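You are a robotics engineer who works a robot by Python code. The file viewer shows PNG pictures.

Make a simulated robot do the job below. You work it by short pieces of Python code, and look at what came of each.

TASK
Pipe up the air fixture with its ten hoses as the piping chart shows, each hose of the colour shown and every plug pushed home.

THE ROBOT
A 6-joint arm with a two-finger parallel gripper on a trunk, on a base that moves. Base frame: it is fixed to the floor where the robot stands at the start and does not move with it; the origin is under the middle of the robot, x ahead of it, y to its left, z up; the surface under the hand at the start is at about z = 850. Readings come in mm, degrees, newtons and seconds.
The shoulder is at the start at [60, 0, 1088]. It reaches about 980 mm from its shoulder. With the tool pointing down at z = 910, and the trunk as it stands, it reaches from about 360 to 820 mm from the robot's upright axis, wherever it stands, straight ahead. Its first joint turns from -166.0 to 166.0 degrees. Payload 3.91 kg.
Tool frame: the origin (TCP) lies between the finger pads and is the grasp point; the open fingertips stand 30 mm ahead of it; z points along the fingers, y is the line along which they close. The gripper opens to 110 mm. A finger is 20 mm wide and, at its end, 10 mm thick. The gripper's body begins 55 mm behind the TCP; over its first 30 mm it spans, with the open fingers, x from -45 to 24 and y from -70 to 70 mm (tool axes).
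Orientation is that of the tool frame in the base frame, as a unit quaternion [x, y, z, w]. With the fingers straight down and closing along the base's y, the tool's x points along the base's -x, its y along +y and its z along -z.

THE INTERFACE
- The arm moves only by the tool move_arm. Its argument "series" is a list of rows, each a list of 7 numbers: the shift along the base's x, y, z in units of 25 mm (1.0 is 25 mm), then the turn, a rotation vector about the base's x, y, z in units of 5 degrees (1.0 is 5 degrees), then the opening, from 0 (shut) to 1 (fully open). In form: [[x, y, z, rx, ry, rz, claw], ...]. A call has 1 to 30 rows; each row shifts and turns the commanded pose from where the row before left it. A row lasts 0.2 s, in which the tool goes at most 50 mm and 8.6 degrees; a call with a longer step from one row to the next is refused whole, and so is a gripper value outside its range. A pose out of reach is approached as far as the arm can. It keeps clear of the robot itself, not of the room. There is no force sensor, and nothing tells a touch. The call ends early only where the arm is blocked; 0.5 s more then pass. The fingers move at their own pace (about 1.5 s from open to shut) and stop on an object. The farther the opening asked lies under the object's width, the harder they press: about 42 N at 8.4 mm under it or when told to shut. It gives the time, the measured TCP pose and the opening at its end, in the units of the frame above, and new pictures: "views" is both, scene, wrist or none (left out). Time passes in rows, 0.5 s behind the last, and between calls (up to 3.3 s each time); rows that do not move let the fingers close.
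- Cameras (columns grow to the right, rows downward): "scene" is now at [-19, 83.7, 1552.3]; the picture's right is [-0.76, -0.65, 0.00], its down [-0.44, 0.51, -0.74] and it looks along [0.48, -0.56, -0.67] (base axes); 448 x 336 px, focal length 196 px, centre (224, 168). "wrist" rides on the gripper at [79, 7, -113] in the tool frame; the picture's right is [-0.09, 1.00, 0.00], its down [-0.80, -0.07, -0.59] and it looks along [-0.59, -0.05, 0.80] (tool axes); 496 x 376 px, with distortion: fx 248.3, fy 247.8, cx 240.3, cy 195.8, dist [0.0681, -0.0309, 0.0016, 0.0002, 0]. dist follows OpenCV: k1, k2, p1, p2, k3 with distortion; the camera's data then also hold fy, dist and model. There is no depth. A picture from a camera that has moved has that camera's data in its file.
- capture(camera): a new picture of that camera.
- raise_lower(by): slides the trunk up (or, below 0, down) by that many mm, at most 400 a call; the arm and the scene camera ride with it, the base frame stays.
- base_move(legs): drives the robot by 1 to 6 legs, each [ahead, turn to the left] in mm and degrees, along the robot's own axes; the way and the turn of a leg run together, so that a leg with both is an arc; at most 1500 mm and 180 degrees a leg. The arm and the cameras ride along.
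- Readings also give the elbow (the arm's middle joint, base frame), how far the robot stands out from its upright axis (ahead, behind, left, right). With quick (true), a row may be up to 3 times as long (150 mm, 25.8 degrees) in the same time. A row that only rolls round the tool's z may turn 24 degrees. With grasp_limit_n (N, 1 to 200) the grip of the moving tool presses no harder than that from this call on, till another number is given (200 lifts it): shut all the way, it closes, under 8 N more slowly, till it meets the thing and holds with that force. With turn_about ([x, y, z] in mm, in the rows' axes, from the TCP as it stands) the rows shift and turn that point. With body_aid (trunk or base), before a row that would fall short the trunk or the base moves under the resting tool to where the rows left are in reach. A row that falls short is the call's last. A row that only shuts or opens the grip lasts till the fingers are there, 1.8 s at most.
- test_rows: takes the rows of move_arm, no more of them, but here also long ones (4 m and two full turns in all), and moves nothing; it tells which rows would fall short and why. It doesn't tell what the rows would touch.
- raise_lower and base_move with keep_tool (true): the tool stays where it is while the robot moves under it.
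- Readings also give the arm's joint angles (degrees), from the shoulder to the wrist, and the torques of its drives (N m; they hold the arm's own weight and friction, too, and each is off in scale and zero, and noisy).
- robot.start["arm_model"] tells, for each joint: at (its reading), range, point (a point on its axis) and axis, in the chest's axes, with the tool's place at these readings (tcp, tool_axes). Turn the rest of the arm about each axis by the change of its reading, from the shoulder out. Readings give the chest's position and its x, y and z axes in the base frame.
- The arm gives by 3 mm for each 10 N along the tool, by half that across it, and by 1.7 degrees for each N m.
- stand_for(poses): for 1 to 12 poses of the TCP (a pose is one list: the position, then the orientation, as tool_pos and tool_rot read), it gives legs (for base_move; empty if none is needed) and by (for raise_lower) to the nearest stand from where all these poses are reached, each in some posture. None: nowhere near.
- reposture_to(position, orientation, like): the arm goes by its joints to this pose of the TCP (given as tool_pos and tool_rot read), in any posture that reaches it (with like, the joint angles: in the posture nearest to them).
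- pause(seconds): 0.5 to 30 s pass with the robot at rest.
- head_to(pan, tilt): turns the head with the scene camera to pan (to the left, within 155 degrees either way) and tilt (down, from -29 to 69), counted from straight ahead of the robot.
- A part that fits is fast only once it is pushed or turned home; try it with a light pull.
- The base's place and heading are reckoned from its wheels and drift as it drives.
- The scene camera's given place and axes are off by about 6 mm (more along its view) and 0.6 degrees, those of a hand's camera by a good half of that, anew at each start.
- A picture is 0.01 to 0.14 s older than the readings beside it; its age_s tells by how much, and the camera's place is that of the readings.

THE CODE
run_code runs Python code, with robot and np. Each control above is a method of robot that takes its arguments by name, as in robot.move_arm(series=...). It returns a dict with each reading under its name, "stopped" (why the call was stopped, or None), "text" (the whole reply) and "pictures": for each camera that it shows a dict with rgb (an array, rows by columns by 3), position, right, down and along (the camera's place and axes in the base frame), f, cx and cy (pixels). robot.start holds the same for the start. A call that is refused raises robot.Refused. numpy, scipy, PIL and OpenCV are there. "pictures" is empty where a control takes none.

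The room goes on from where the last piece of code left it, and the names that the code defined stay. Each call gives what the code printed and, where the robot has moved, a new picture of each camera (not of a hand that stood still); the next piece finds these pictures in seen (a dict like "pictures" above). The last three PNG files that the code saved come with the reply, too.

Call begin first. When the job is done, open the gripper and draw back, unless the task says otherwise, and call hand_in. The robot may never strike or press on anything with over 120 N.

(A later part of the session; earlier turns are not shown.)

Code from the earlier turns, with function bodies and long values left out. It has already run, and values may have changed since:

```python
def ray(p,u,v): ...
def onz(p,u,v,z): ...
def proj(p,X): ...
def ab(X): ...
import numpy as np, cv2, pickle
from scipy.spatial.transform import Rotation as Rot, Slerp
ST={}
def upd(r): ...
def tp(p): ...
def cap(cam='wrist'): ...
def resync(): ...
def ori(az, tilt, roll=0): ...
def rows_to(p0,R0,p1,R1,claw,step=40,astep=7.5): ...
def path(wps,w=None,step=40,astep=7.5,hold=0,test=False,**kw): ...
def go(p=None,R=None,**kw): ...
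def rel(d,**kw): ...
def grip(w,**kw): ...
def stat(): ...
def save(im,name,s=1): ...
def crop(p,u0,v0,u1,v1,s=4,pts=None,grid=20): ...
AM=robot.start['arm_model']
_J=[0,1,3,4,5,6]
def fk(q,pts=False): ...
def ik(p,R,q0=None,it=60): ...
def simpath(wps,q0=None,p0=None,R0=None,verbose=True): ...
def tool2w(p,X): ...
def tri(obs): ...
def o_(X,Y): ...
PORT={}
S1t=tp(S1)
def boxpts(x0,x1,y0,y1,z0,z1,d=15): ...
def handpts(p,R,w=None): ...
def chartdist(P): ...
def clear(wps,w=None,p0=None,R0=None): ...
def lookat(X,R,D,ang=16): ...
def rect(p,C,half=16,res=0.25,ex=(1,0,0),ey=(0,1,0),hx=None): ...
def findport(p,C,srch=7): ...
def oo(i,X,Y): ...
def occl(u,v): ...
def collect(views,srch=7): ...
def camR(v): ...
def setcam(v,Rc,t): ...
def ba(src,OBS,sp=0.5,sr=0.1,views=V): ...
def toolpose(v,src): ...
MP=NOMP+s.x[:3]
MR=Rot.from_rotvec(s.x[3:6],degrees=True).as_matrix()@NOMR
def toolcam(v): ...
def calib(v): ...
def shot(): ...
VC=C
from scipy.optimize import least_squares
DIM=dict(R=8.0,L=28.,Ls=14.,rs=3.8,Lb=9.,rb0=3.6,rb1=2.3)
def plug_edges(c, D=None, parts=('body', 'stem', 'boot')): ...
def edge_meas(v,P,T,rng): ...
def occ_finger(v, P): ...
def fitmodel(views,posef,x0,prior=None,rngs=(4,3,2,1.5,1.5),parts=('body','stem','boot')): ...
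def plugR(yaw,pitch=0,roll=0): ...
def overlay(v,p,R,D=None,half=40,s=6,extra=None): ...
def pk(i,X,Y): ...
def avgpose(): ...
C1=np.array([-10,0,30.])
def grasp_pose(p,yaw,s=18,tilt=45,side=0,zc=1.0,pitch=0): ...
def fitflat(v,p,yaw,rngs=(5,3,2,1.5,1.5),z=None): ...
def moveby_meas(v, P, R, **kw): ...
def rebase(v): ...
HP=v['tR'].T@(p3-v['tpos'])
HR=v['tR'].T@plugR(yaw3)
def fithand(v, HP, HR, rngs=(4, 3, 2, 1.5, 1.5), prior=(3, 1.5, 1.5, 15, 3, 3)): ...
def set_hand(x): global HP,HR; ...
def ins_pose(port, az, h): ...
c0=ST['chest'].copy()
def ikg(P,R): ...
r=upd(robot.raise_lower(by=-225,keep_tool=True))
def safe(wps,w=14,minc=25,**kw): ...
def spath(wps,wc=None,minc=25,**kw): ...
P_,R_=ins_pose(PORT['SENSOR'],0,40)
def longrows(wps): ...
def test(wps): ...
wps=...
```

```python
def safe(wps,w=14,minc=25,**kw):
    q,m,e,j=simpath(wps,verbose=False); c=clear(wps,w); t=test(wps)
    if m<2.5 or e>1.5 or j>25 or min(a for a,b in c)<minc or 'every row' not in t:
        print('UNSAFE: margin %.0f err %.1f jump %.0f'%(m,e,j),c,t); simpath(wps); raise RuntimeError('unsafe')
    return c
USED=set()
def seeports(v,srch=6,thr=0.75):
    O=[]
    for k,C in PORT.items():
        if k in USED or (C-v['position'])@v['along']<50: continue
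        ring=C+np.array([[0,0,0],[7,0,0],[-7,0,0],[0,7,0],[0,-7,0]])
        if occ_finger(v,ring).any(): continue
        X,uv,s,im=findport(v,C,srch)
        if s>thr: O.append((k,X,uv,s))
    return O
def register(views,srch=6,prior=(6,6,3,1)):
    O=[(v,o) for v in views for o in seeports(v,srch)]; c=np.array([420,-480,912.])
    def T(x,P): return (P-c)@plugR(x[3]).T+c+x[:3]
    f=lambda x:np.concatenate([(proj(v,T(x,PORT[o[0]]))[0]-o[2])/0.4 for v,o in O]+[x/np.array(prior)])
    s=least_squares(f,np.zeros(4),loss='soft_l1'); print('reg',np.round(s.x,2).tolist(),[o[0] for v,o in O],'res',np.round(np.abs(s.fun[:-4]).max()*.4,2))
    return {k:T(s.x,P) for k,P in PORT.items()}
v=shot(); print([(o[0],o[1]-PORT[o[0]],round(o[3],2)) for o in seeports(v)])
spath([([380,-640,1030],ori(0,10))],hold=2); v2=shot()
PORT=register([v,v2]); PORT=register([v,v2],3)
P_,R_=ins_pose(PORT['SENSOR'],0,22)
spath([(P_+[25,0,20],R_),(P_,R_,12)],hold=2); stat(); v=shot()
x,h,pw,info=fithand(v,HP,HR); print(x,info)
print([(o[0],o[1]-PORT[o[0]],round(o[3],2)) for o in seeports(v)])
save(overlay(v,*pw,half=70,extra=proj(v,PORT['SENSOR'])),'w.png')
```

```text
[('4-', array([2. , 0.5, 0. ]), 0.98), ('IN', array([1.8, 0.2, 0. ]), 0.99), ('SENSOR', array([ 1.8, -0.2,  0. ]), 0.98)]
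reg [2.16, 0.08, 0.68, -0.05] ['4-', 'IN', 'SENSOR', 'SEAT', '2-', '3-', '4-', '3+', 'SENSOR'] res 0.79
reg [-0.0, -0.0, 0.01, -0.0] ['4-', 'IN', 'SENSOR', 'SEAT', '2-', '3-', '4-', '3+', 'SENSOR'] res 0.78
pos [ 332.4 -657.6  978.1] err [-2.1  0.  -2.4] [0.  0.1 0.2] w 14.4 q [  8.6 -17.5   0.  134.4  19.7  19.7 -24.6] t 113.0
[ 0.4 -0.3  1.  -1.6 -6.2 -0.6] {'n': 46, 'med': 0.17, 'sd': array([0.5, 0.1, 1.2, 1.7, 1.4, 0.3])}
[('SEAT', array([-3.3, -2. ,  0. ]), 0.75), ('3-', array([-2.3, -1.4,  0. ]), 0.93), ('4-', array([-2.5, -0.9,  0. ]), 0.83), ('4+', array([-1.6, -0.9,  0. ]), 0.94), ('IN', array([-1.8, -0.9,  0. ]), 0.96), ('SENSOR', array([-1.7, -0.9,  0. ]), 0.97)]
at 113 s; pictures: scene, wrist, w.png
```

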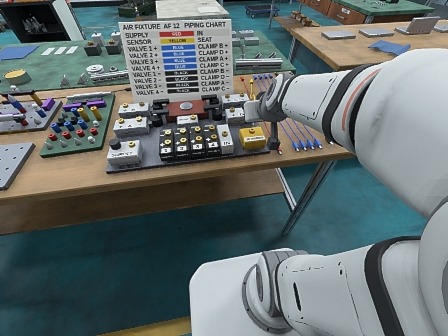

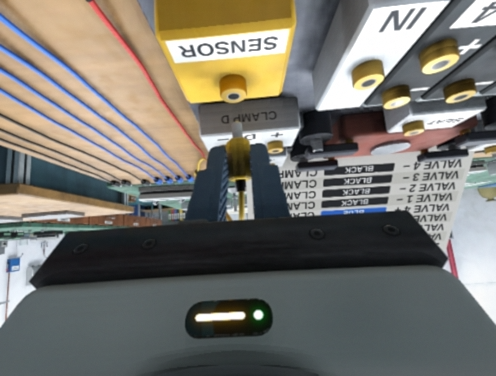

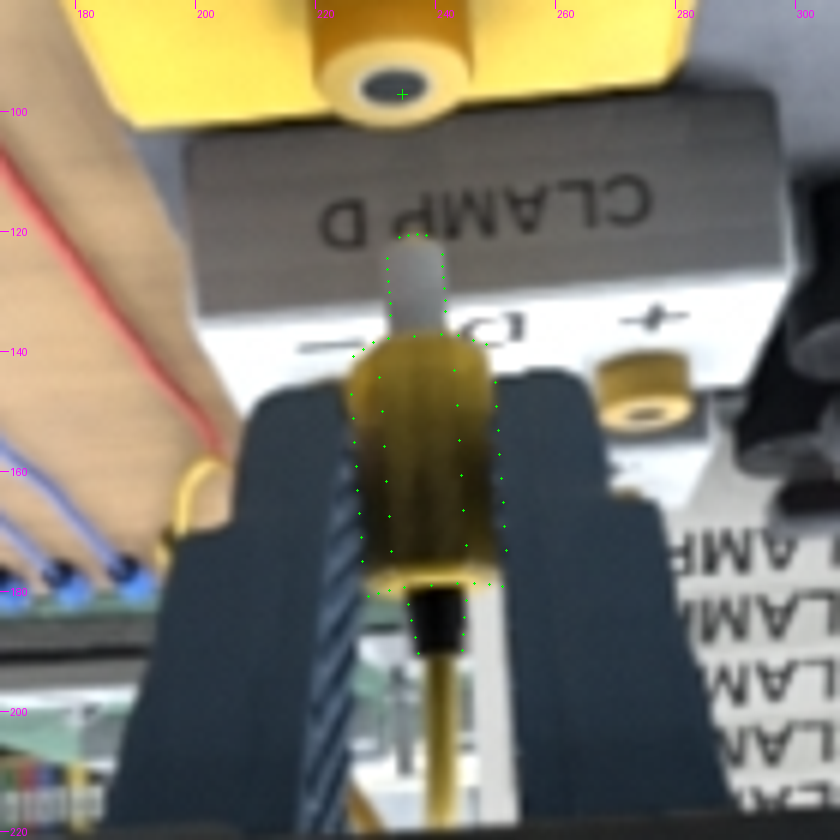

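```python
def localize(v,srch=5,verbose=False):
    O=seeports(v,srch,0.8)
    if not O: return v,[]
    def mk(x):
        dR=Rot.from_rotvec(x[3:],degrees=True).as_matrix(); R=dR@v['tR']; p=v['tpos']+x[:3]
        q=setcam(v,R@MR,p+R@MP); q['tpos']=p; q['tR']=R; return q
    f=lambda x:np.concatenate([(proj(mk(x),[PORT[o[0]] for o in O])-np.array([o[2] for o in O])).ravel()/0.3,x/np.array([.9,.9,.9,.12,.12,.12])])
    s=least_squares(f,np.zeros(6),loss='soft_l1')
    if verbose: print('   loc',np.round(s.x,2).tolist(),[o[0] for o in O],np.round(np.abs(s.fun[:-6]).max()*.3,2))
    return mk(s.x),O
def tip(v): return v['tpos']+v['tR']@(HP+HR[:,0]*DIM['Ls'])
def servo(port,h,n=3,tol=0.45,off=(0,0),verbose=True):
    for i in range(n+1):
        v,O=localize(shot(),verbose=verbose and i==0); e=tip(v)-PORT[port]-[off[0],off[1],h]
        if verbose: print('tip-port',tip(v)-PORT[port],'axis',np.degrees((v['tR']@HR[:,0])[:2]),'tq',ST['tq'])
        if (np.abs(e[:2]).max()<tol and abs(e[2])<1.2) or i==n: break
        rel(-e,step=6,hold=1)
    return v
v=servo('SENSOR',8); v=servo('SENSOR',2.5)
save(overlay(v,v['tpos']+v['tR']@HP,v['tR']@HR,half=60,extra=proj(v,PORT['SENSOR'])),'w.png')
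```

```text
loc [1.63, 0.85, -0.0, 0.04, -0.05, -0.01] ['3-', '4-', '4+', 'IN', 'SENSOR'] 0.8
tip-port [ 0.3  0.7 20.5] axis [-0.1  0. ] tq [-0.8 -3.4  0.  -9.6  0.1 -0.6 -0. ]
tip-port [0.7 0.9 7.3] axis [-0.1  0. ] tq [-0.6 -4.3  0.1 -9.2  0.2 -0.7 -0. ]
tip-port [ 0.4 -0.1  8.1] axis [-0.1  0. ] tq [-0.7 -4.4  0.1 -9.4  0.1 -0.7 -0. ]
   loc [1.34, 0.14, -0.06, 0.0, -0.04, -0.0] ['3-', '4+', 'IN', 'SENSOR'] 0.32
tip-port [ 0.5 -0.1  8.1] axis [-0.1  0. ] tq [-0.7 -4.4  0.1 -9.4  0.1 -0.7 -0. ]
tip-port [-0.2  0.1  3.3] axis [-0.1  0. ] tq [-0.5 -4.5  0.1 -9.   0.3 -0.8 -0.1]
at 115 s; pictures: scene, wrist, w.png
```

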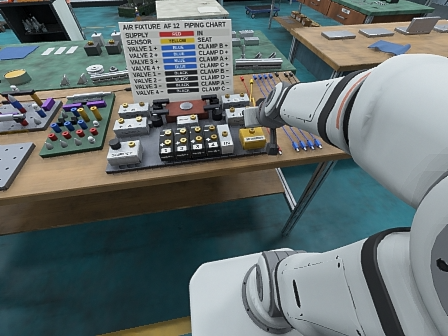

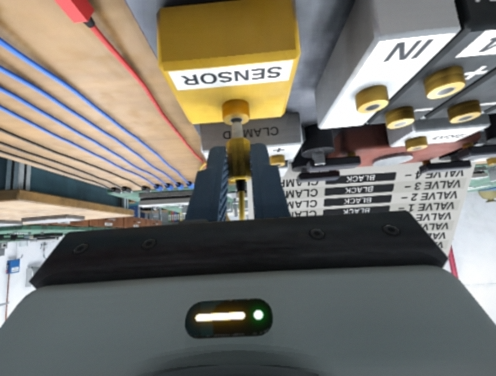

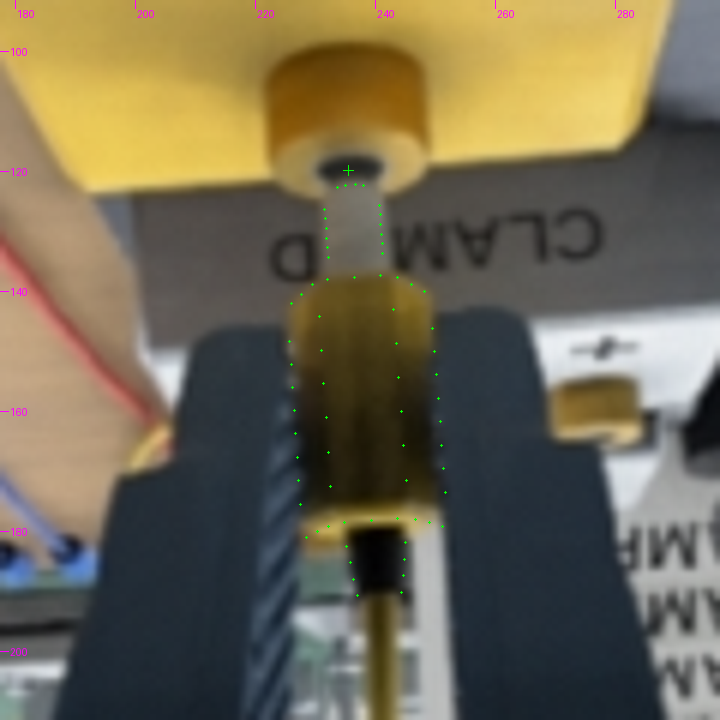

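```python
SIG=np.array([.6,.9,.5,.15,.12,.08])
def force(tq0):
    p,R,P,AX=fk(ST['q'],True); c=p+R@HP
    Jm=np.cross(AX,c-P)/1000; d=(ST['tq']-tq0)[_J]
    A_=np.vstack([Jm/SIG[:,None],np.eye(3)/np.array([6,6,40])]); F=np.linalg.lstsq(A_,np.r_[-d/SIG,0,0,0],rcond=None)[0]
    return F
tq0=ST['tq'].copy(); hc=3.3; ims=[]
for i in range(7):
    rel([0,0,-2.2],hold=0); hc-=2.2; v,O=localize(shot()); F=force(tq0); t=tip(v)-PORT['SENSOR']
    print(round(hc,1),t,'F',F,ST['w'],ST['tq']-tq0); ims.append(crop(v,206,100,266,200,4))
    if F[2]>14: break
save(np.hstack(ims),'w.png')
```

```text
1.1 [-0.3  0.   1. ] F [-0.3  0.   0.6] 14.4 [-0.   0.7 -0.2 -0.1 -0.1  0.1  0.1]
-1.1 [ 0.3  0.1 -0.7] F [ 0.1 -0.1  3.1] 14.4 [-0.1  1.7  0.1  1.3 -0.2  0.5  0. ]
-3.3 [ 0.4 -0.  -2.9] F [ 2.1 -0.3  2.8] 14.4 [ 0.2  1.3 -0.1  1.9 -0.1  0.8  0. ]
-5.5 [-0.3 -0.4 -4.7] F [ 1.6 -0.8  3.3] 14.4 [-0.2  2.   0.   1.6 -0.2  0.9  0.1]
-7.7 [ 0.2 -0.1 -5.8] F [ 0.9 -0.5  5.9] 14.4 [-0.1  2.7 -0.1  3.1 -0.2  1.1  0.1]
-9.9 [ 0.2 -0.1 -6.8] F [ 0.6 -0.2  9.3] 14.4 [-0.   4.2 -0.1  4.7 -0.3  1.5  0. ]
-12.1 [ 0.3  0.  -7.6] F [ 0.7 -0.4 12.2] 14.4 [-0.1  5.5 -0.1  6.1 -0.4  1.9  0. ]
at 119 s; pictures: scene, wrist, w.png
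```

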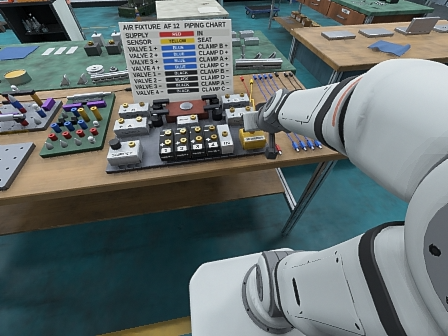

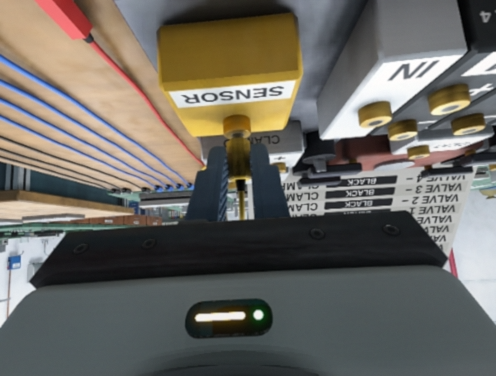

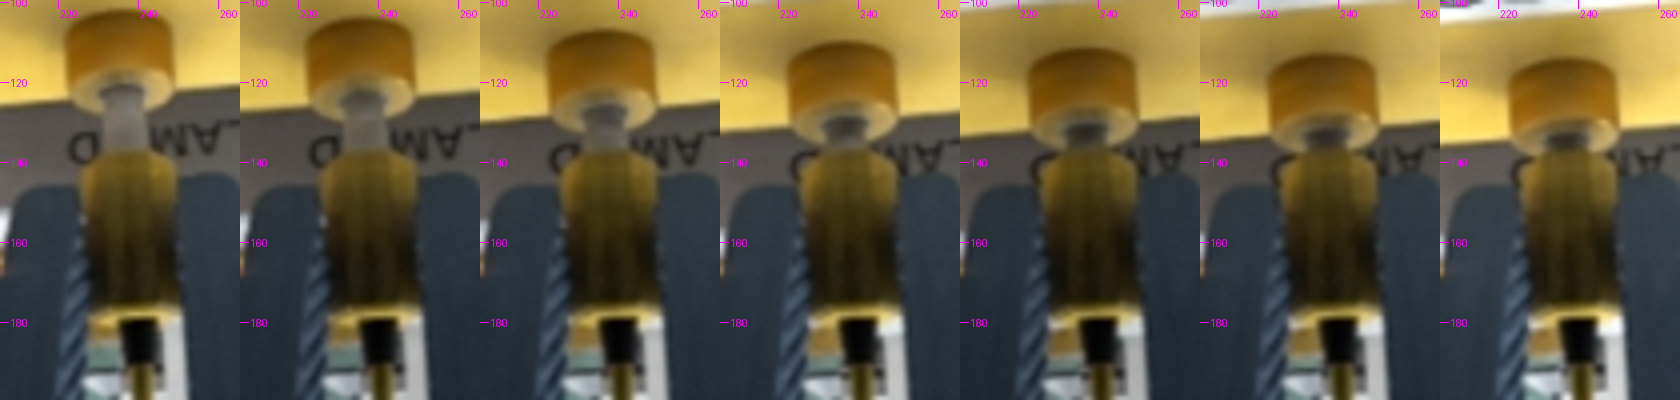

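```python
ims=[]
for i in range(8):
    rel([0,0,-2.0],hold=0); hc-=2.0; v,O=localize(shot()); F=force(tq0); t=tip(v)-PORT['SENSOR']
    print(round(hc,1),t,'F',F,ST['w'],ST['tq']-tq0, np.degrees((v['tR']@HR[:,0])[:2])); ims.append(crop(v,206,100,266,200,4))
    if F[2]>28: break
save(np.hstack(ims),'w.png')
```

```text
-14.1 [  0.3  -0.1 -10.3] F [ 0.6 -1.  10.6] 14.4 [-0.2  5.1 -0.1  5.1 -0.3  1.8  0. ] [ 0.7 -0.1]
-16.1 [  0.4   0.  -11.9] F [ 3.2 -1.7 10.3] 14.4 [-0.7  4.4 -0.1  6.1 -0.4  2.1  0.1] [ 0.8 -0.1]
-18.1 [  0.5   0.1 -12.1] F [ 2.8  2.2 14.4] 14.4 [ 1.2  6.3 -0.   7.7 -0.6  2.   0. ] [1. 0.]
-20.1 [  0.6   0.1 -12.2] F [-0.1 -0.5 19.9] 14.4 [-0.   8.9 -0.1  9.6 -0.5  2.8  0. ] [ 1.1 -0. ]
-22.1 [  0.5  -0.1 -12.2] F [ 4.3 -0.3 22.4] 14.4 [ 0.2  9.8 -0.1 12.3 -0.8  3.7  0.1] [ 1.7 -0.1]
-24.1 [  0.7  -0.2 -12.3] F [ 2.6  0.2 26.7] 14.4 [ 0.6 11.9 -0.1 13.7 -0.8  3.9  0.1] [ 1.8 -0. ]
-26.1 [  0.7  -0.1 -12.1] F [ 1.8 -0.3 29.3] 14.4 [ 0.  12.9 -0.1 14.9 -0.9  4.2  0.1] [ 2.  -0.1]
at 122 s; pictures: scene, wrist, w.png
```

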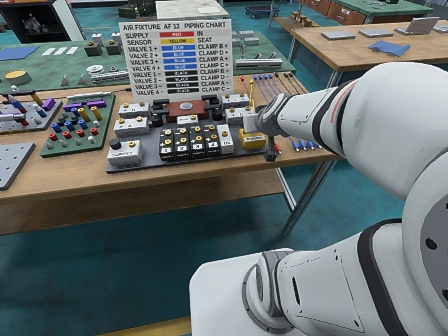

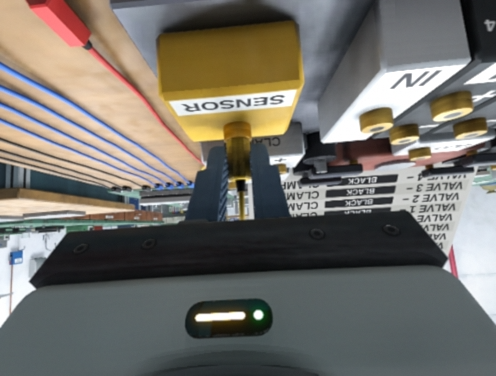

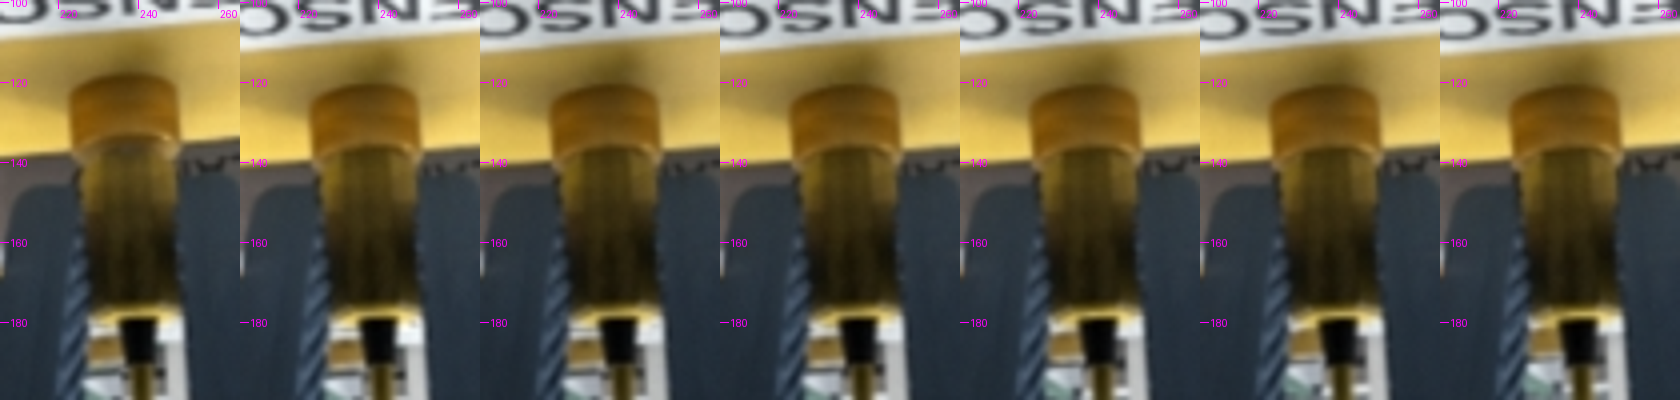

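```python
USED.add('SENSOR')
for d in (13,2,2):
    rel([0,0,d],step=5,hold=1); hc+=d; v,O=localize(shot()); print(round(hc,1),tip(v)-PORT['SENSOR'],force(tq0))
rel([0,0,-2.5]); grip(26)
zt=ST['cRot'][:,2]; v1=shot()
spath([(ST['cpos']+[-16,0,6],None,8)],hold=1); v2=shot()
spath([(ST['cpos']+[-8,-60,25],None,15),([380,-800,1060],ori(0,0))],hold=1); sc=cap('scene'); v3=shot()
save(np.hstack([crop(v,206,80,266,200,5) for v in(v1,v2)]),'w.png'); save(crop(sc,170,30,330,170,6),'s.png')
```

```text
-13.1 [  0.4  -0.3 -12.2] [ 0.3 -0.9  5.4]
-11.1 [  0.5  -0.3 -12.3] [ 3.6 -1.4  0.6]
-9.1 [  0.4  -0.3 -12.2] [ 5.3 -1.3 -6.5]
at 129 s; pictures: scene, wrist, w.png, s.png
```

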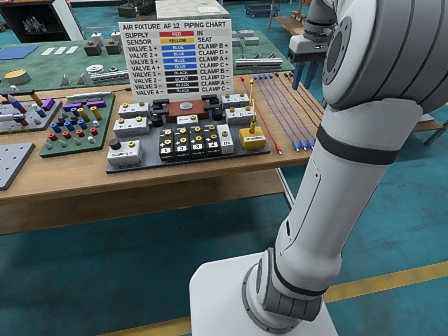

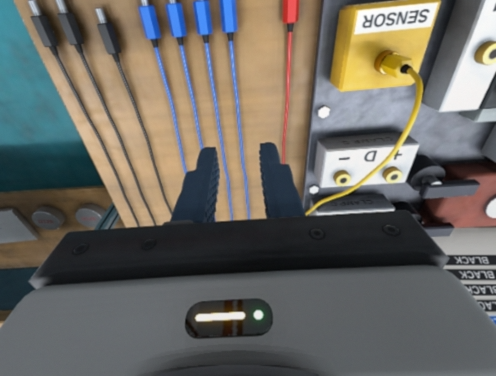

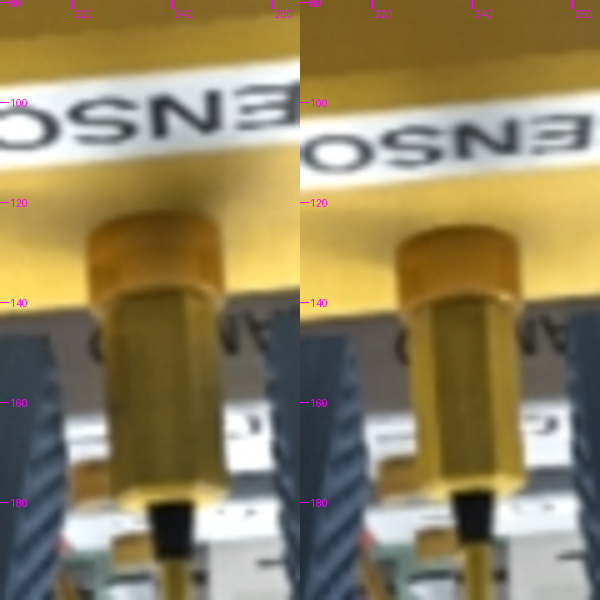

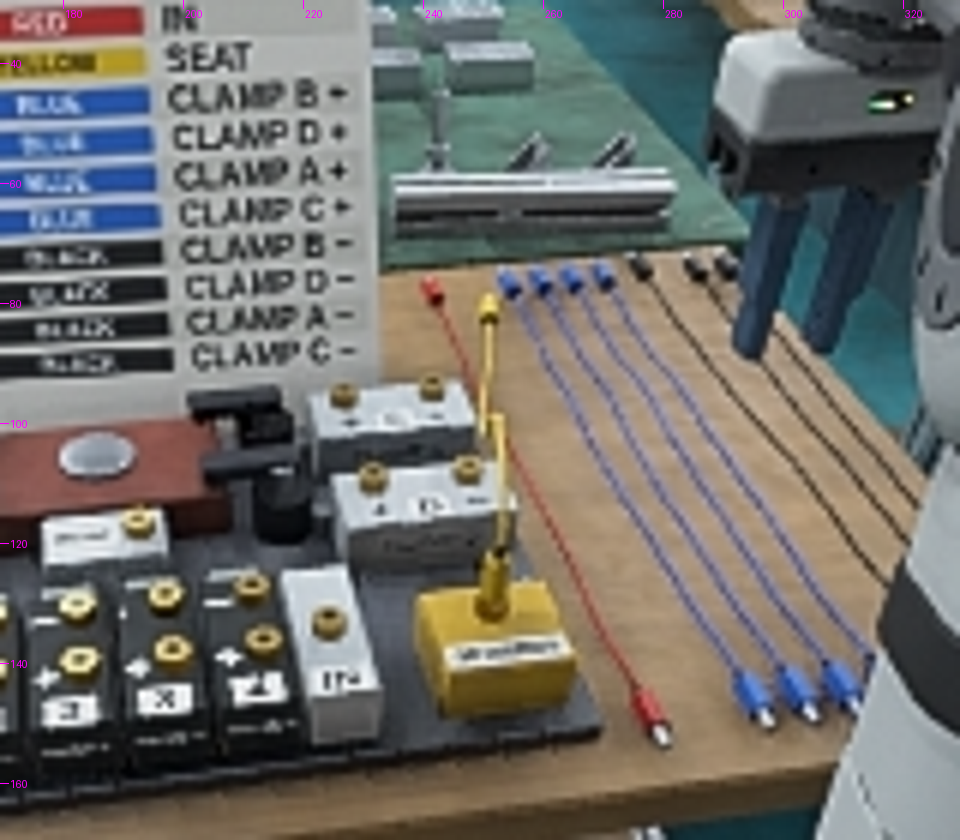

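```python
g=onz(sc,170+489/6-.5,30+308/6-.5,857); print(g)
P_,R_=grasp_pose(g+[14,0,0],0)
wps=[([450,-860,1100],ori(-90,-10)),([560,-860,1060],ori(-165,-35)),(P_+[-10,-30,110],R_),(P_+[-10,-10,70],R_)]
simpath(wps); print(clear(wps,26))
spath(wps,w=22,hold=2); stat(); v=shot(); save(crop(v,120,20,360,230,5),'w.png')
```

```text
[ 777.3 -779.4  857. ]
  wp [ 450. -860. 1100.] q [ 27.8  30.4   0.   48.    9.2 106.1  64.3] margin 9 err 0.2 jump 6
  wp [ 560. -860. 1060.] q [ 27.5  26.7   0.   65.6  25.9  62.9 130.5] margin 9 err 0.2 jump 6
  wp [ 749.2 -809.4  989.3] q [ 15.6  50.5   0.   38.5  14.9  48.  158.6] margin 9 err 0.2 jump 7
  wp [ 749.2 -789.4  949.3] q [ 14.   48.6   0.   48.3  15.6  40.  157.9] margin 9 err 0.2 jump 7
[(265, 1030), (180, 1030), (49, 961), (29, 921)]
pos [ 751.1 -789.5  944.6] err [ 1.9 -0.1 -4.7] [-0.1  0.2  0.1] w 22.4 q [ 14.   49.1   0.   47.8  15.4  40.3 157.8] t 136.4
at 136 s; pictures: scene, wrist, w.png
```

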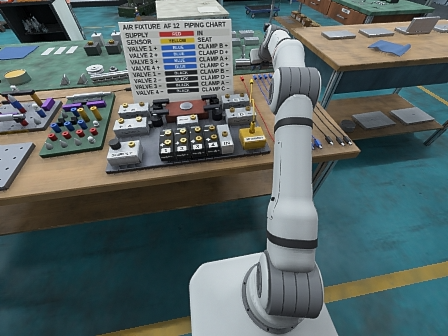

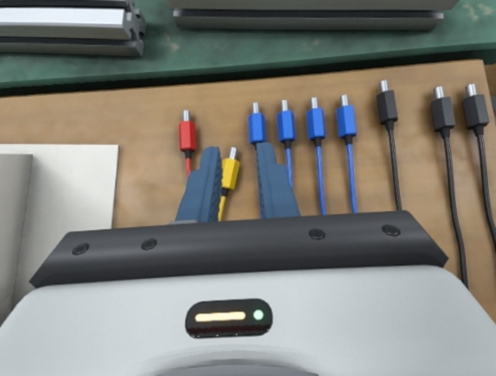

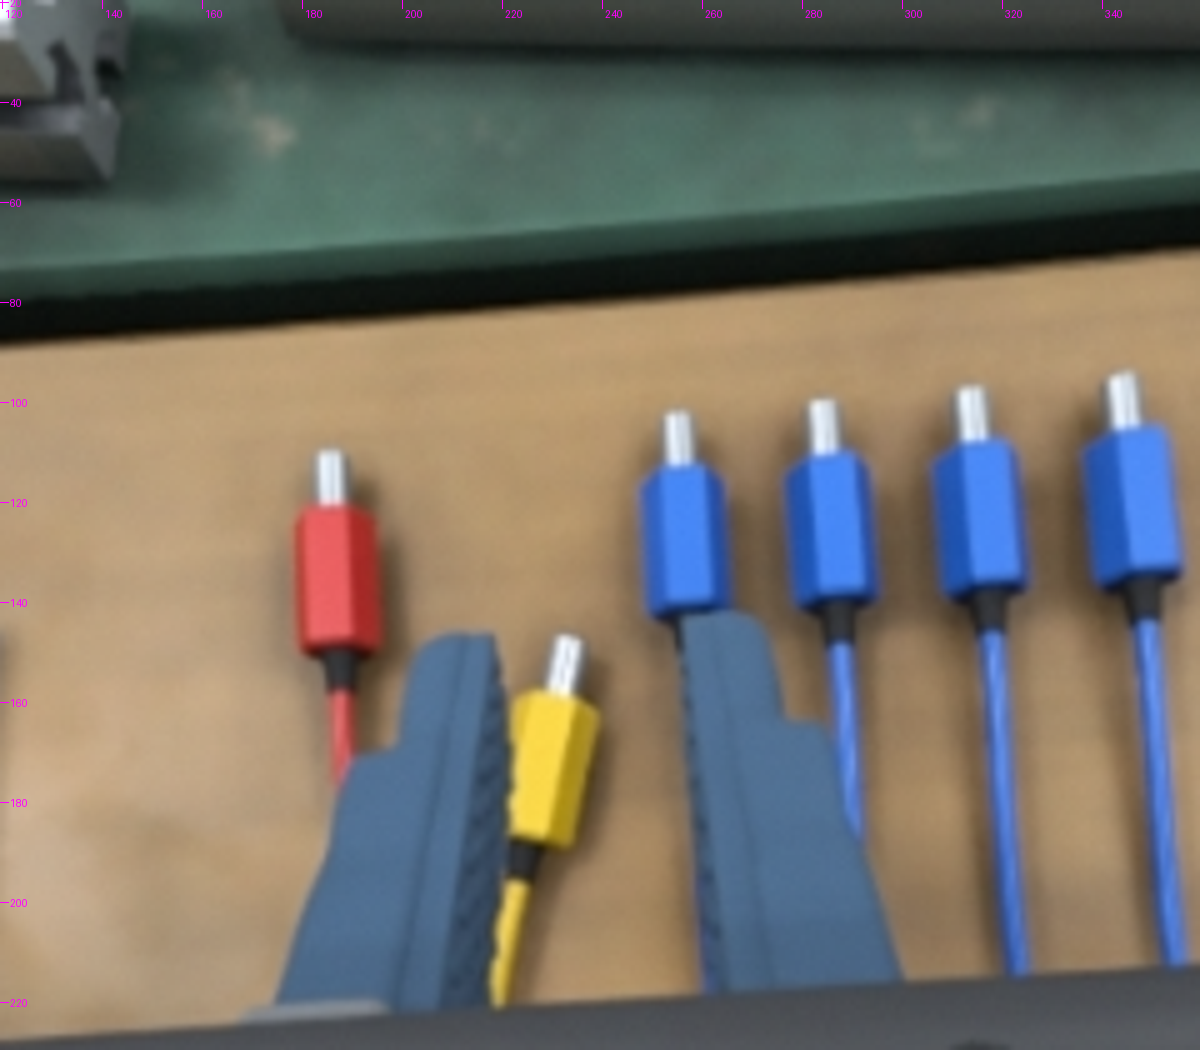

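```python
def plug_from_px(v,tipuv,bootuv,z=857):
    a=onz(v,*tipuv,z); b=onz(v,*bootuv,z); d=(a-b)/np.linalg.norm(a-b)
    return (a+b)/2+d*(47.3/2-12.3),np.degrees(np.arctan2(d[1],d[0])),np.linalg.norm(a-b)
p,yaw,L=plug_from_px(v,(233.5,146.5),(222.7,195.5)); print(p,yaw,L)
p,yaw,info=fitflat(v,p,yaw,(3,2,1.5,1.5)); print(p,yaw,info)
FAR={}
for k,(t,b) in dict(red=((185.3,109.7),(187.7,157.3)),b1=((255,102),(256.5,150)),b2=((284,99.5),(287.3,148)),b3=((313.7,97),(317.3,145.7)),b4=((344,94),(349,143))).items():
    a,y,L=plug_from_px(v,t,b); a,y,info=fitflat(v,a,y,(3,2,1.5)); FAR[k]=(a,y); print(k,a,round(y,1),round(L,1))
print('foot corner',onz(v,118.5,145,852),onz(v,113,222,852))
print('board BR',onz(VC[11],1353/1.1-992,697/1.1-460,852))
print('board TR',tri([(v,31,155),(S1t,997/4-.4,427/4-.4),(sc,232.5,0.5)]), tri([(v,31,155),(S1t,997/4-.4,427/4-.4)]))
print('board BL',onz(VC[4],945/1.1-496,122/1.1,852))
save(crop(v,0,100,160,330,4),'w.png'); save(crop(sc,100,0,260,120,6),'s.png')
```

```text
[ 791.3 -779.5  857. ] -15.256863136522654 47.89422009441915
[ 790.1 -779.7  857. ] -14.617314243258882 {'n': 47, 'med': 0.18, 'sd': array([0.1, 0.2, 0.5])}
red [ 829.7 -738.7  857. ] 0.3 47.8
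b1 [ 831.8 -805.8  857. ] -0.2 47.7
b2 [ 831.6 -833.1  857. ] -0.3 47.9
b3 [ 831.6 -860.6  857. ] -0.1 47.8
b4 [ 831.4 -887.9  857. ] 0.3 47.7
foot corner [ 814.9 -669.9  852. ] [ 739.8 -665.3  852. ]
board BR [ 627.2 -657.9  852. ]
board TR (array([ 765.3, -701.5, 1104.5]), [610854.7, 9.7, 21.1]) (array([ 782.6, -703.5, 1046.7]), [143.9, 14.1])
board BL [ 654.5 -239.1  852. ]
at 136 s; pictures: w.png, s.png
```

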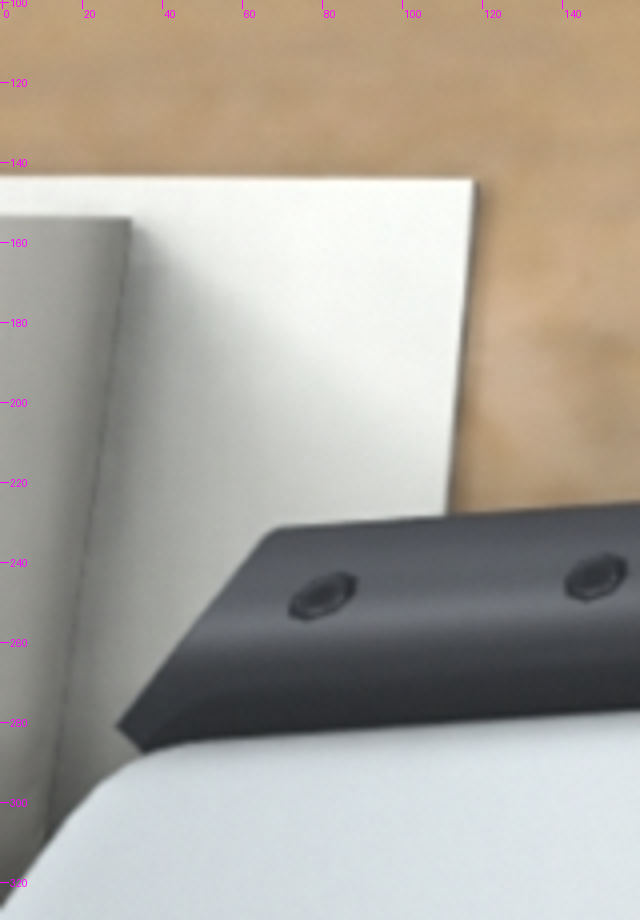

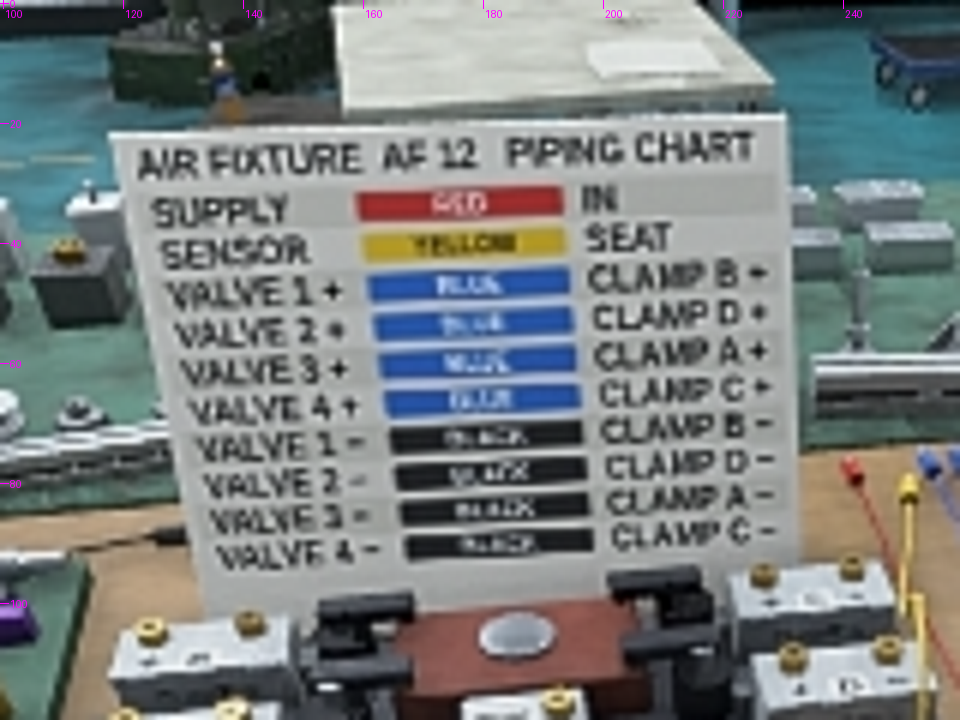

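```python
def chartdist(P):
    o=np.array([627,-658,850.]); eb=np.array([27.3,418.8,0]); W=np.linalg.norm(eb); eb/=W; ea=np.array([eb[1],-eb[0],0])
    Q=P-o; a=Q@ea; b=Q@eb; z=Q[:,2]
    n=np.array([-1,0.48]); n/=np.linalg.norm(n); d=a*n[0]+z*n[1]
    dd=np.maximum(d,0); dz=np.maximum(z-280,0); da=np.maximum(a-190,0); db=np.maximum(-b,0)+np.maximum(b-W,0)
    return np.sqrt(dd**2+dz**2+db**2+da**2).min()
def sync(v=None):
    v=v or shot(); rebase(v); return v
def approach(p,yaw,side=0,w=22,tilt=45,hs=(28,10),minc=12,z=None):
    for h in hs:
        P_,R_=grasp_pose(p,yaw,side=side,tilt=tilt)
        spath([(P_+[0,0,h],R_)],step=12,w=w,hold=2,minc=minc,wc=w); v=sync()
        p2,yaw2,info=fitflat(v,p,yaw,(3,2,1.5,1.5),z=z); print('  h',h,'d',p2-p,round(yaw2-yaw,1),info['n'],info['med'])
        if info['n']<25 or info['med']>0.5 or np.linalg.norm(p2-p)>4: save(overlay(v,p2,plugR(yaw2)),'w.png'); raise RuntimeError('bad fit')
        p,yaw=p2,yaw2
    return p,yaw,v
def take(p,yaw,side=0,tilt=45,lift=25,z=None):
    global HP,HR,HV
    P_,R_=grasp_pose(p,yaw,side=side,tilt=tilt); tq0=ST['tq'].copy()
    go(P_,R_,step=5,hold=2)
    for i in range(3):
        v=shot(); cz=(v['tpos']+v['tR']@C1)[2]-(p[2]-7)
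        if cz<1.7 or abs(ST['tq'][5]-tq0[5])>0.5: break
        rel([0,0,-(cz-0.9)],hold=1)
    p3,yaw3,info=fitflat(v,p,yaw,(3,2,1.5,1.5),z=z); HP=v['tR'].T@(p3-v['tpos']); HR=v['tR'].T@plugR(yaw3)
    print('  corner',round(cz,1),'dtq',ST['tq']-tq0,'HP',HP,info['n'],info['med'])
    grip(0); upd(robot.pause(seconds=0.5)); v1=shot()
    x,h,pw,info=fithand(v1,HP,HR,prior=(1.5,2,0.3,15,0.5,3)); print('  w',ST['w'],'inhand',x,info['n'],info['med'])
    set_hand(x); rel([0,0,lift],step=10,hold=1); v2=shot(); HV=v2
    x,h,pw,info=fithand(v2,HP,HR,prior=(1.5,2,0.3,15,0.5,3)); print('  w',ST['w'],'lifted',x,info['n'],info['med'],'HP',HP)
    return np.hstack([overlay(a,a['tpos']+a['tR']@HP,a['tR']@HR,s=5) for a in(v1,v2)])
sync()
p,yaw,v=approach(p,yaw)
save(take(p,yaw),'w.png')
```

```text
UNSAFE: margin -17 err 0.0 jump 12 [(19, 879)] would fall short: row 1 (row 1: joint 6 at its end (1 is at the shoulder); short by 20.0 mm and 7.0 degrees; another posture of the arm reaches the last pose; with body_aid the robot looks for a place from which the rows are in reach)
  wp [ 759.  -771.6  907.3] q [  9.4  49.9   0.   52.4  -6.6  33.  189.2] margin -17 err 0.0 jump 12
Traceback (most recent call last):
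  File "code37", line 34, in <module>
    p,yaw,v=approach(p,yaw)
            ~~~~~~~~^^^^^^^
  File "code37", line 13, in approach
    spath([(P_+[0,0,h],R_)],step=12,w=w,hold=2,minc=minc,wc=w); v=sync()
    ~~~~~^^^^^^^^^^^^^^^^^^^^^^^^^^^^^^^^^^^^^^^^^^^^^^^^^^^^^
  File "code28", line 11, in spath
    safe(wps,ST['w'] if wc is None else wc,minc); r=path(wps,**kw)
    ~~~~^^^^^^^^^^^^^^^^^^^^^^^^^^^^^^^^^^^^^^^^
  File "code30", line 5, in safe
    print('UNSAFE: margin %.0f err %.1f jump %.0f'%(m,e,j),c,t); simpath(wps); raise RuntimeError('unsafe')
                                                                               ^^^^^^^^^^^^^^^^^^^^^^^^^^^^
RuntimeError: unsafe
at 136 s; pictures: scene, wrist
```

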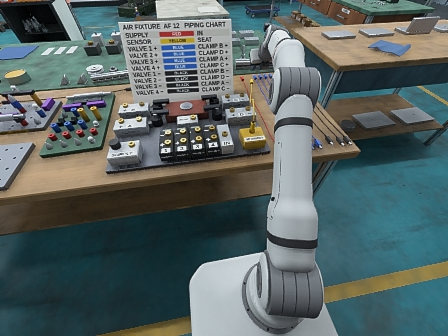

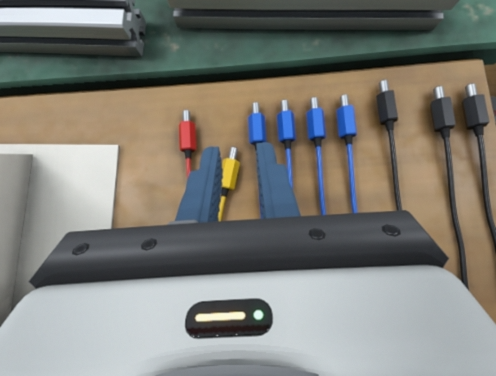

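```python
def gp_off(p,yaw,yaw_g,**kw):
    c=p-plugR(yaw)[:,0]*16; return grasp_pose(c+plugR(yaw_g)[:,0]*16,yaw_g,**kw)
P_,R_=gp_off(p,yaw,-3.5)
spath([(P_+[0,0,25],R_)],step=12,w=27,wc=27,hold=2,minc=12); v=sync(); stat()
p,yaw,info=fitflat(v,p,yaw,(3,2,1.5,1.5)); print(p,yaw,info)
P_,R_=gp_off(p,yaw,-3.5); spath([(P_,R_)],step=6,hold=2,minc=12); v=shot(); stat(); print((v['tpos']+v['tR']@C1))
grip(0); upd(robot.pause(seconds=0.5)); v1=shot(); print(ST['w'])
HP=v['tR'].T@(p-v['tpos']); HR=v['tR'].T@plugR(yaw)
HR=v['tR'].T@plugR(-5); HP[1]=0
x,h,pw,info=fithand(v1,HP,HR,rngs=(5,4,3,2,1.5,1.5),prior=(2,2,0.3,15,0.5,6)); print(x,info)
save(overlay(v1,*pw),'w.png')
```

```text
pos [ 757.  -775.8  906.2] err [ 0.3 -0.4  0.4] [-0.  -0.1  0.1] w 27.2 q [ 11.9  49.5   0.   53.3  10.7  32.9 164.9] t 137.7
[ 790.1 -780.8  857. ] -15.640191548775046 {'n': 62, 'med': 0.12, 'sd': array([0.1, 0.1, 0.3])}
pos [ 761.3 -775.7  878.6] err [ 2.8 -0.2 -0.7] [ 0.3 -0.1 -0. ] w 27.2 q [ 12.   51.2   0.   54.2  12.3  30.4 163.5] t 139.1
[ 774.9 -776.2  851.2]
14.4
[ 0.3 -0.2  0.1 -3.1 -0.1  1.5] {'n': 40, 'med': 0.19, 'sd': array([0.2, 0.1, 0.3, 1.5, 0.5, 0.3])}
at 140 s; pictures: scene, wrist, w.png
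```

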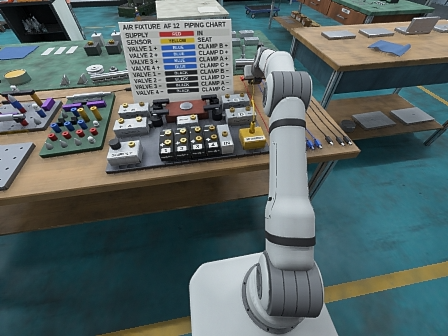

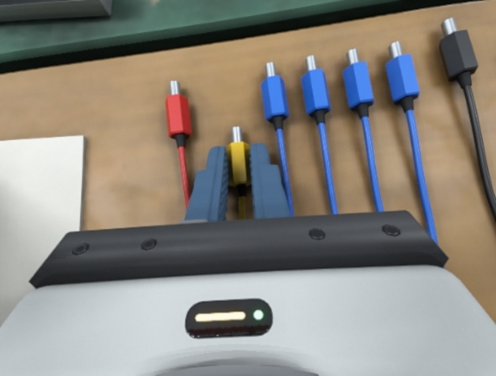

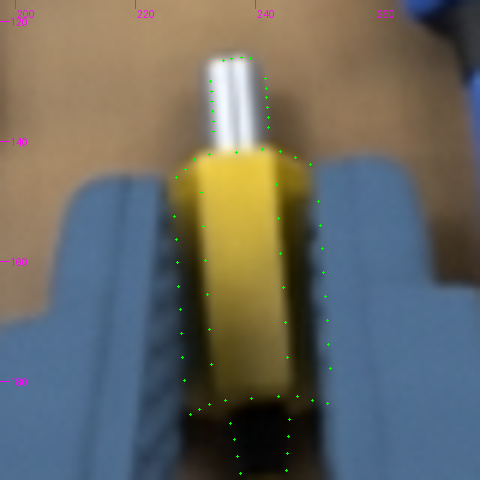

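```python
set_hand(x); HV=v1; print(HP)
def at(c,R): return (np.array(c,float)-R@HP,R)
def pre(port,az,h=22): return ins_pose(PORT[port],az,h)
wps=[(ST['cpos']+[-10,0,40],None,15),at([700,-800,990],ori(-165,-35)),at([580,-740,1040],ori(-100,-20)),at([490,-560,1040],ori(-50,10)),at([470,-490,1010],ori(0,20)),pre('SEAT',0,45)]
simpath(wps); print(clear(wps,14))
spath(wps,step=25,astep=6,hold=2,minc=12); stat(); v=sync(); sc=cap('scene')
x,h,pw,info=fithand(v,HP,HR,prior=(1.5,2,0.3,15,0.5,3)); print(x,info)
save(overlay(v,v['tpos']+v['tR']@HP,v['tR']@HR,half=60,s=4,extra=proj(v,PORT['SEAT'])),'w.png')
```

```text
[ 5.2  0.2 37. ]
  wp [ 748.6 -775.5  919.3] q [ 12.2  47.8   0.   54.4  11.3  33.6 164.3] margin 8 err 0.0 jump 2
  wp [ 675.3 -806.4 1017.3] q [ 18.9  43.3   0.   44.   20.9  64.1 141.6] margin 8 err 0.0 jump 7
  wp [ 576.8 -757.3 1073. ] q [ 18.   61.1   0.   -4.4  23.6 123.4  94.9] margin -8 err 6.3 jump 22
  wp [ 489.  -559.1 1077.3] q [ -9.3  74.    0.  -44.5 -14.8 144.4  46.7] margin -46 err 6.3 jump 22
  wp [ 462.3 -490.2 1046.5] q [-15.7  83.1   0.  -64.9  -8.7 142.2   7.8] margin -67 err 6.3 jump 22
  wp [ 444.1 -472.6 1000.6] q [-21.8  97.7   0.  -90.7 -19.8 128.5   2.9] margin -93 err 6.3 jump 22
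[(39, 851), (39, 891), (110, 987), (131, 1041), (194, 1015), (208, 972)]
UNSAFE: margin -93 err 6.3 jump 22 [(39, 851), (39, 891), (110, 987), (131, 1041), (194, 1015), (208, 972)] would fall short: row 3 (row 3: the arm is stretched; short by 20.0 mm and 11.0 degrees; another posture of the arm reaches the last pose; with body_aid the robot looks for a place from which the rows are in reach)
  wp [ 748.6 -775.5  919.3] q [ 12.2  47.8   0.   54.4  11.3  33.6 164.3] margin 8 err 0.0 jump 2
  wp [ 675.3 -806.4 1017.3] q [ 18.9  43.3   0.   44.   20.9  64.1 141.6] margin 8 err 0.0 jump 7
  wp [ 576.8 -757.3 1073. ] q [ 18.   61.1   0.   -4.4  23.6 123.4  94.9] margin -8 err 6.3 jump 22
  wp [ 489.  -559.1 1077.3] q [ -9.3  74.    0.  -44.5 -14.8 144.4  46.7] margin -46 err 6.3 jump 22
  wp [ 462.3 -490.2 1046.5] q [-15.7  83.1   0.  -64.9  -8.7 142.2   7.8] margin -67 err 6.3 jump 22
  wp [ 444.1 -472.6 1000.6] q [-21.8  97.7   0.  -90.7 -19.8 128.5   2.9] margin -93 err 6.3 jump 22
Traceback (most recent call last):
  File "code39", line 7, in <module>
    spath(wps,step=25,astep=6,hold=2,minc=12); stat(); v=sync(); sc=cap('scene')
    ~~~~~^^^^^^^^^^^^^^^^^^^^^^^^^^^^^^^^^^^^
  File "code28", line 11, in spath
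    safe(wps,ST['w'] if wc is None else wc,minc); r=path(wps,**kw)
    ~~~~^^^^^^^^^^^^^^^^^^^^^^^^^^^^^^^^^^^^^^^^
  File "code30", line 5, in safe
    print('UNSAFE: margin %.0f err %.1f jump %.0f'%(m,e,j),c,t); simpath(wps); raise RuntimeError('unsafe')
                                                                               ^^^^^^^^^^^^^^^^^^^^^^^^^^^^
RuntimeError: unsafe
at 140 s; pictures: scene, wrist
```

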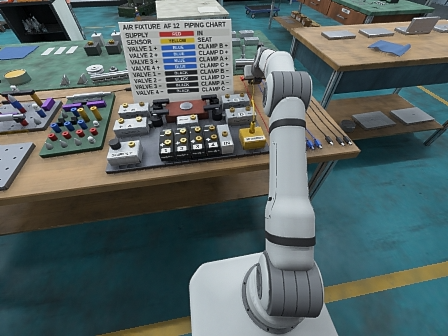

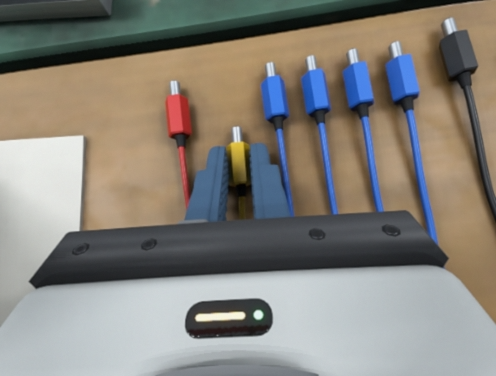

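```python
wps=[(ST['cpos']+[-10,0,40],None,15),at([640,-800,980],ori(-165,-35)),at([500,-750,1010],ori(-110,-25)),at([470,-580,1010],ori(-50,10)),at([465,-490,1000],ori(0,20)),pre('SEAT',0,45)]
spath(wps,step=25,astep=6,hold=2,minc=12); stat(); v=sync(); sc=cap('scene')
x,h,pw,info=fithand(v,HP,HR,prior=(1.5,2,0.3,15,0.5,3)); print(x,info)
save(overlay(v,v['tpos']+v['tR']@HP,v['tR']@HR,half=70,s=4,extra=proj(v,PORT['SEAT'])),'w.png')
```

```text
pos [ 445.3 -473.4  999.2] err [ 1.2 -0.8 -1.4] [ 0.1 -0.  -0.1] w 14.4 q [-21.8   1.5   0.  113.  -35.7  27.3  48.2] t 150.6
[ 0.   0.3  0.2  2.  -2.7  0.3] {'n': 40, 'med': 0.27, 'sd': array([0.2, 0.1, 0.4, 1.6, 1.3, 0.3])}
at 151 s; pictures: scene, wrist, w.png
```

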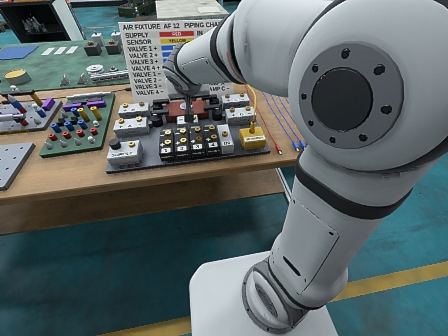

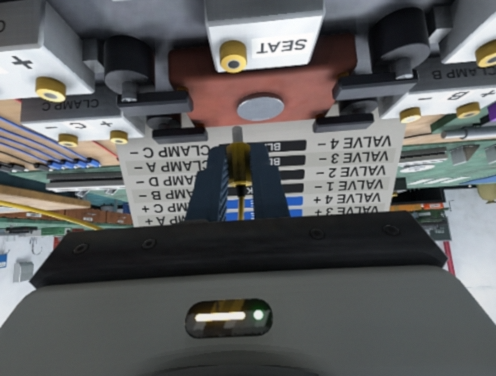

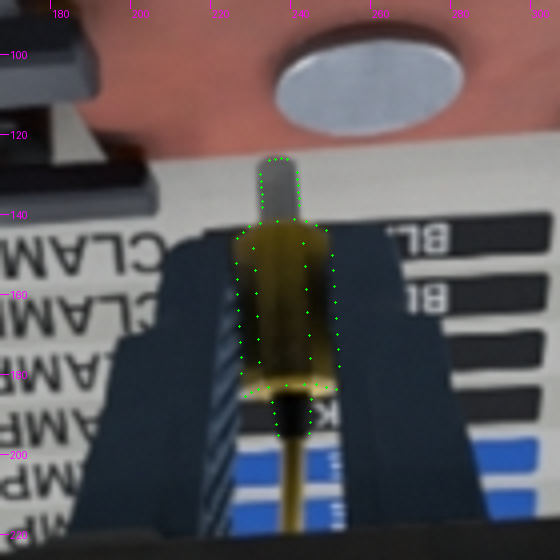

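```python
LOG={}
def align(port,az,off=(0,0),upd_hand=True):
    v=shot()
    if upd_hand:
        x,h,pw,info=fithand(v,HP,HR,prior=(1.0,1,0.1,10,0.3,2)); print('  hand',x,info['n'],info['med'])
        if info['n']>20 and info['med']<0.45 and abs(x[0])<1.5 and abs(x[1])<1.2: set_hand([x[0]*.7,x[1]*.8,0,0,0,x[5]*0.5])
    rebase(v); P_,R_=ins_pose(PORT[port],az,18); spath([(P_,R_,10)],hold=1,minc=8)
    v=servo(port,16,n=1,off=off,verbose=False); v,O=localize(v)
    v=servo(port,7,n=2,off=off,verbose=False); v=servo(port,2.5,n=2,off=off,verbose=False)
    v2,O=localize(shot()); print('  aligned',tip(v)-PORT[port],[o[0] for o in O])
    return v
def push(port,v):
    global TQ0
    TQ0=ST['tq'].copy(); h=(tip(v)-PORT[port])[2]; hc=h; ims=[crop(v,206,100,266,200,3)]; tr=[]; ok=False
    for i in range(16):
        d=2.2 if hc>-6 else 2.6
        rel([0,0,-d]); hc-=d; v,O=localize(shot()); F=force(TQ0); t=tip(v)-PORT[port]; tr.append((round(float(t[2]),1),int(round(F[2]))))
        if i in(1,3): ims.append(crop(v,206,100,266,200,3))
        if t[2]>-3.5 and F[2]>9: print('  BLOCKED at',t,F); break
        if F[2]>30: print('  HIGH FORCE',t,F); ok=t[2]<-11; break
        if t[2]<-11.0 and F[2]>19: ok=True; break
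    print('  push',tr,'xy',t[:2]); ims.append(crop(v,206,100,266,200,3)); LOG[port]=tr
    rel([0,0,t[2]-hc+0.6],step=5,hold=1); ims_=ims
    if ok:
        USED.add(port); rel([0,0,2.6],hold=1); v,O=localize(shot()); F=force(TQ0); t2=tip(v)-PORT[port]; print('  pull',t2,F)
        ims.append(crop(v,206,100,266,200,3)); ok=t2[2]<t[2]+1.2; rel([0,0,-2.8])
    return ok,ims
def release(az,w=25,back=18):
    grip(w); h=np.array([np.cos(np.radians(az)),np.sin(np.radians(az)),0])
    spath([(ST['cpos']-h*back+[0,0,9],None,9)],hold=1,minc=8); return crop(shot(),206,100,266,200,3)
def insert(port,az,off=(0,0),back=18):
    v=align(port,az,off); ok,ims=push(port,v)
    if ok: ims.append(release(az,back=back))
    else: rel([0,0,6]); print('NOT SEATED')
    save(np.hstack(ims),'w.png'); return ok
ok=insert('SEAT',0); print(ok)
if ok:
    spath([(ST['cpos']+[-40,0,40],None,15),([330,-400,1090],ori(-20,10))],hold=1)
```

```text
hand [ 0.2  0.3  0.   1.6 -0.2  0.6] 39 0.28
  aligned [-0.1  0.   2.6] ['2-', '3-', '4-', '1-', 'D+']
  push [(-0.3, -1), (-2.2, 0), (-3.3, 1), (-5.6, 2), (-6.4, 4), (-7.2, 6), (-8.0, 11), (-11.4, 10), (-12.5, 10), (-12.5, 16), (-12.6, 22)] xy [ 0.1 -0.1]
  pull [  0.1  -0.1 -12.5] [ 4.1  2.7 -5.3]
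True
at 167 s; pictures: scene, wrist, w.png
```

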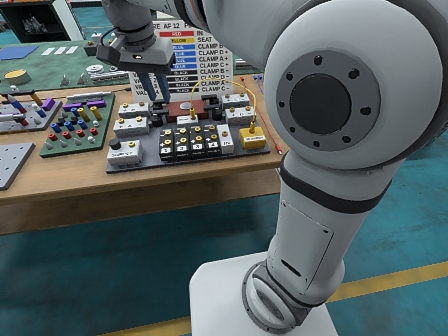

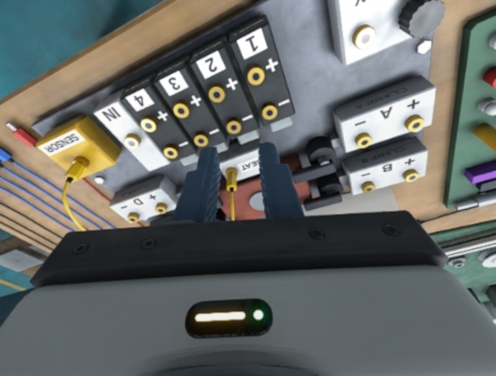

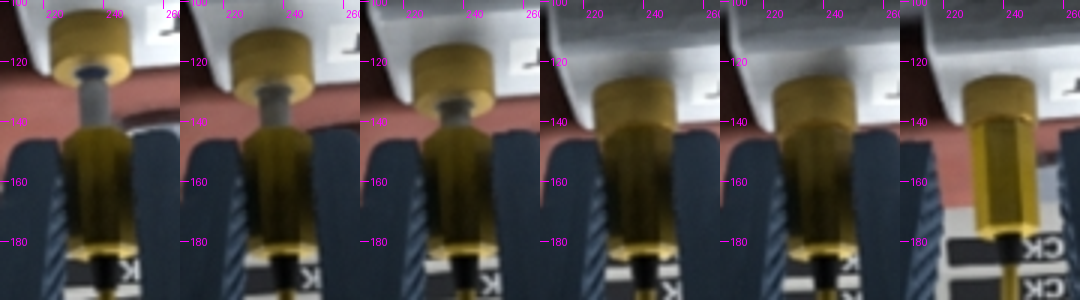

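```python
sc0=cap('scene')
def trunk(z):
    r=upd(robot.raise_lower(by=float(z-ST['chest'][2]),keep_tool=True)); 
    if r['stopped']: print(r['text'])
    resync(); return r
trunk(1040); stat()
spath([([330,-420,1200],ori(0,0)),([340,-830,1200],ori(0,-10)),([350,-830,1000],ori(0,-40))],hold=1); sc=cap('scene')
save(np.vstack([crop(sc0,160,50,300,160,6),crop(sc,150,90,290,220,6)]),'s.png')
```

```text
pos [ 329.6 -401.3 1090.4] err [0. 0. 0.] [0. 0. 0.] w 25.6 q [-32.3   7.3   0.  110.2  -9.2  56.9  57. ] t 169.9
at 175 s; pictures: scene, wrist, s.png
```

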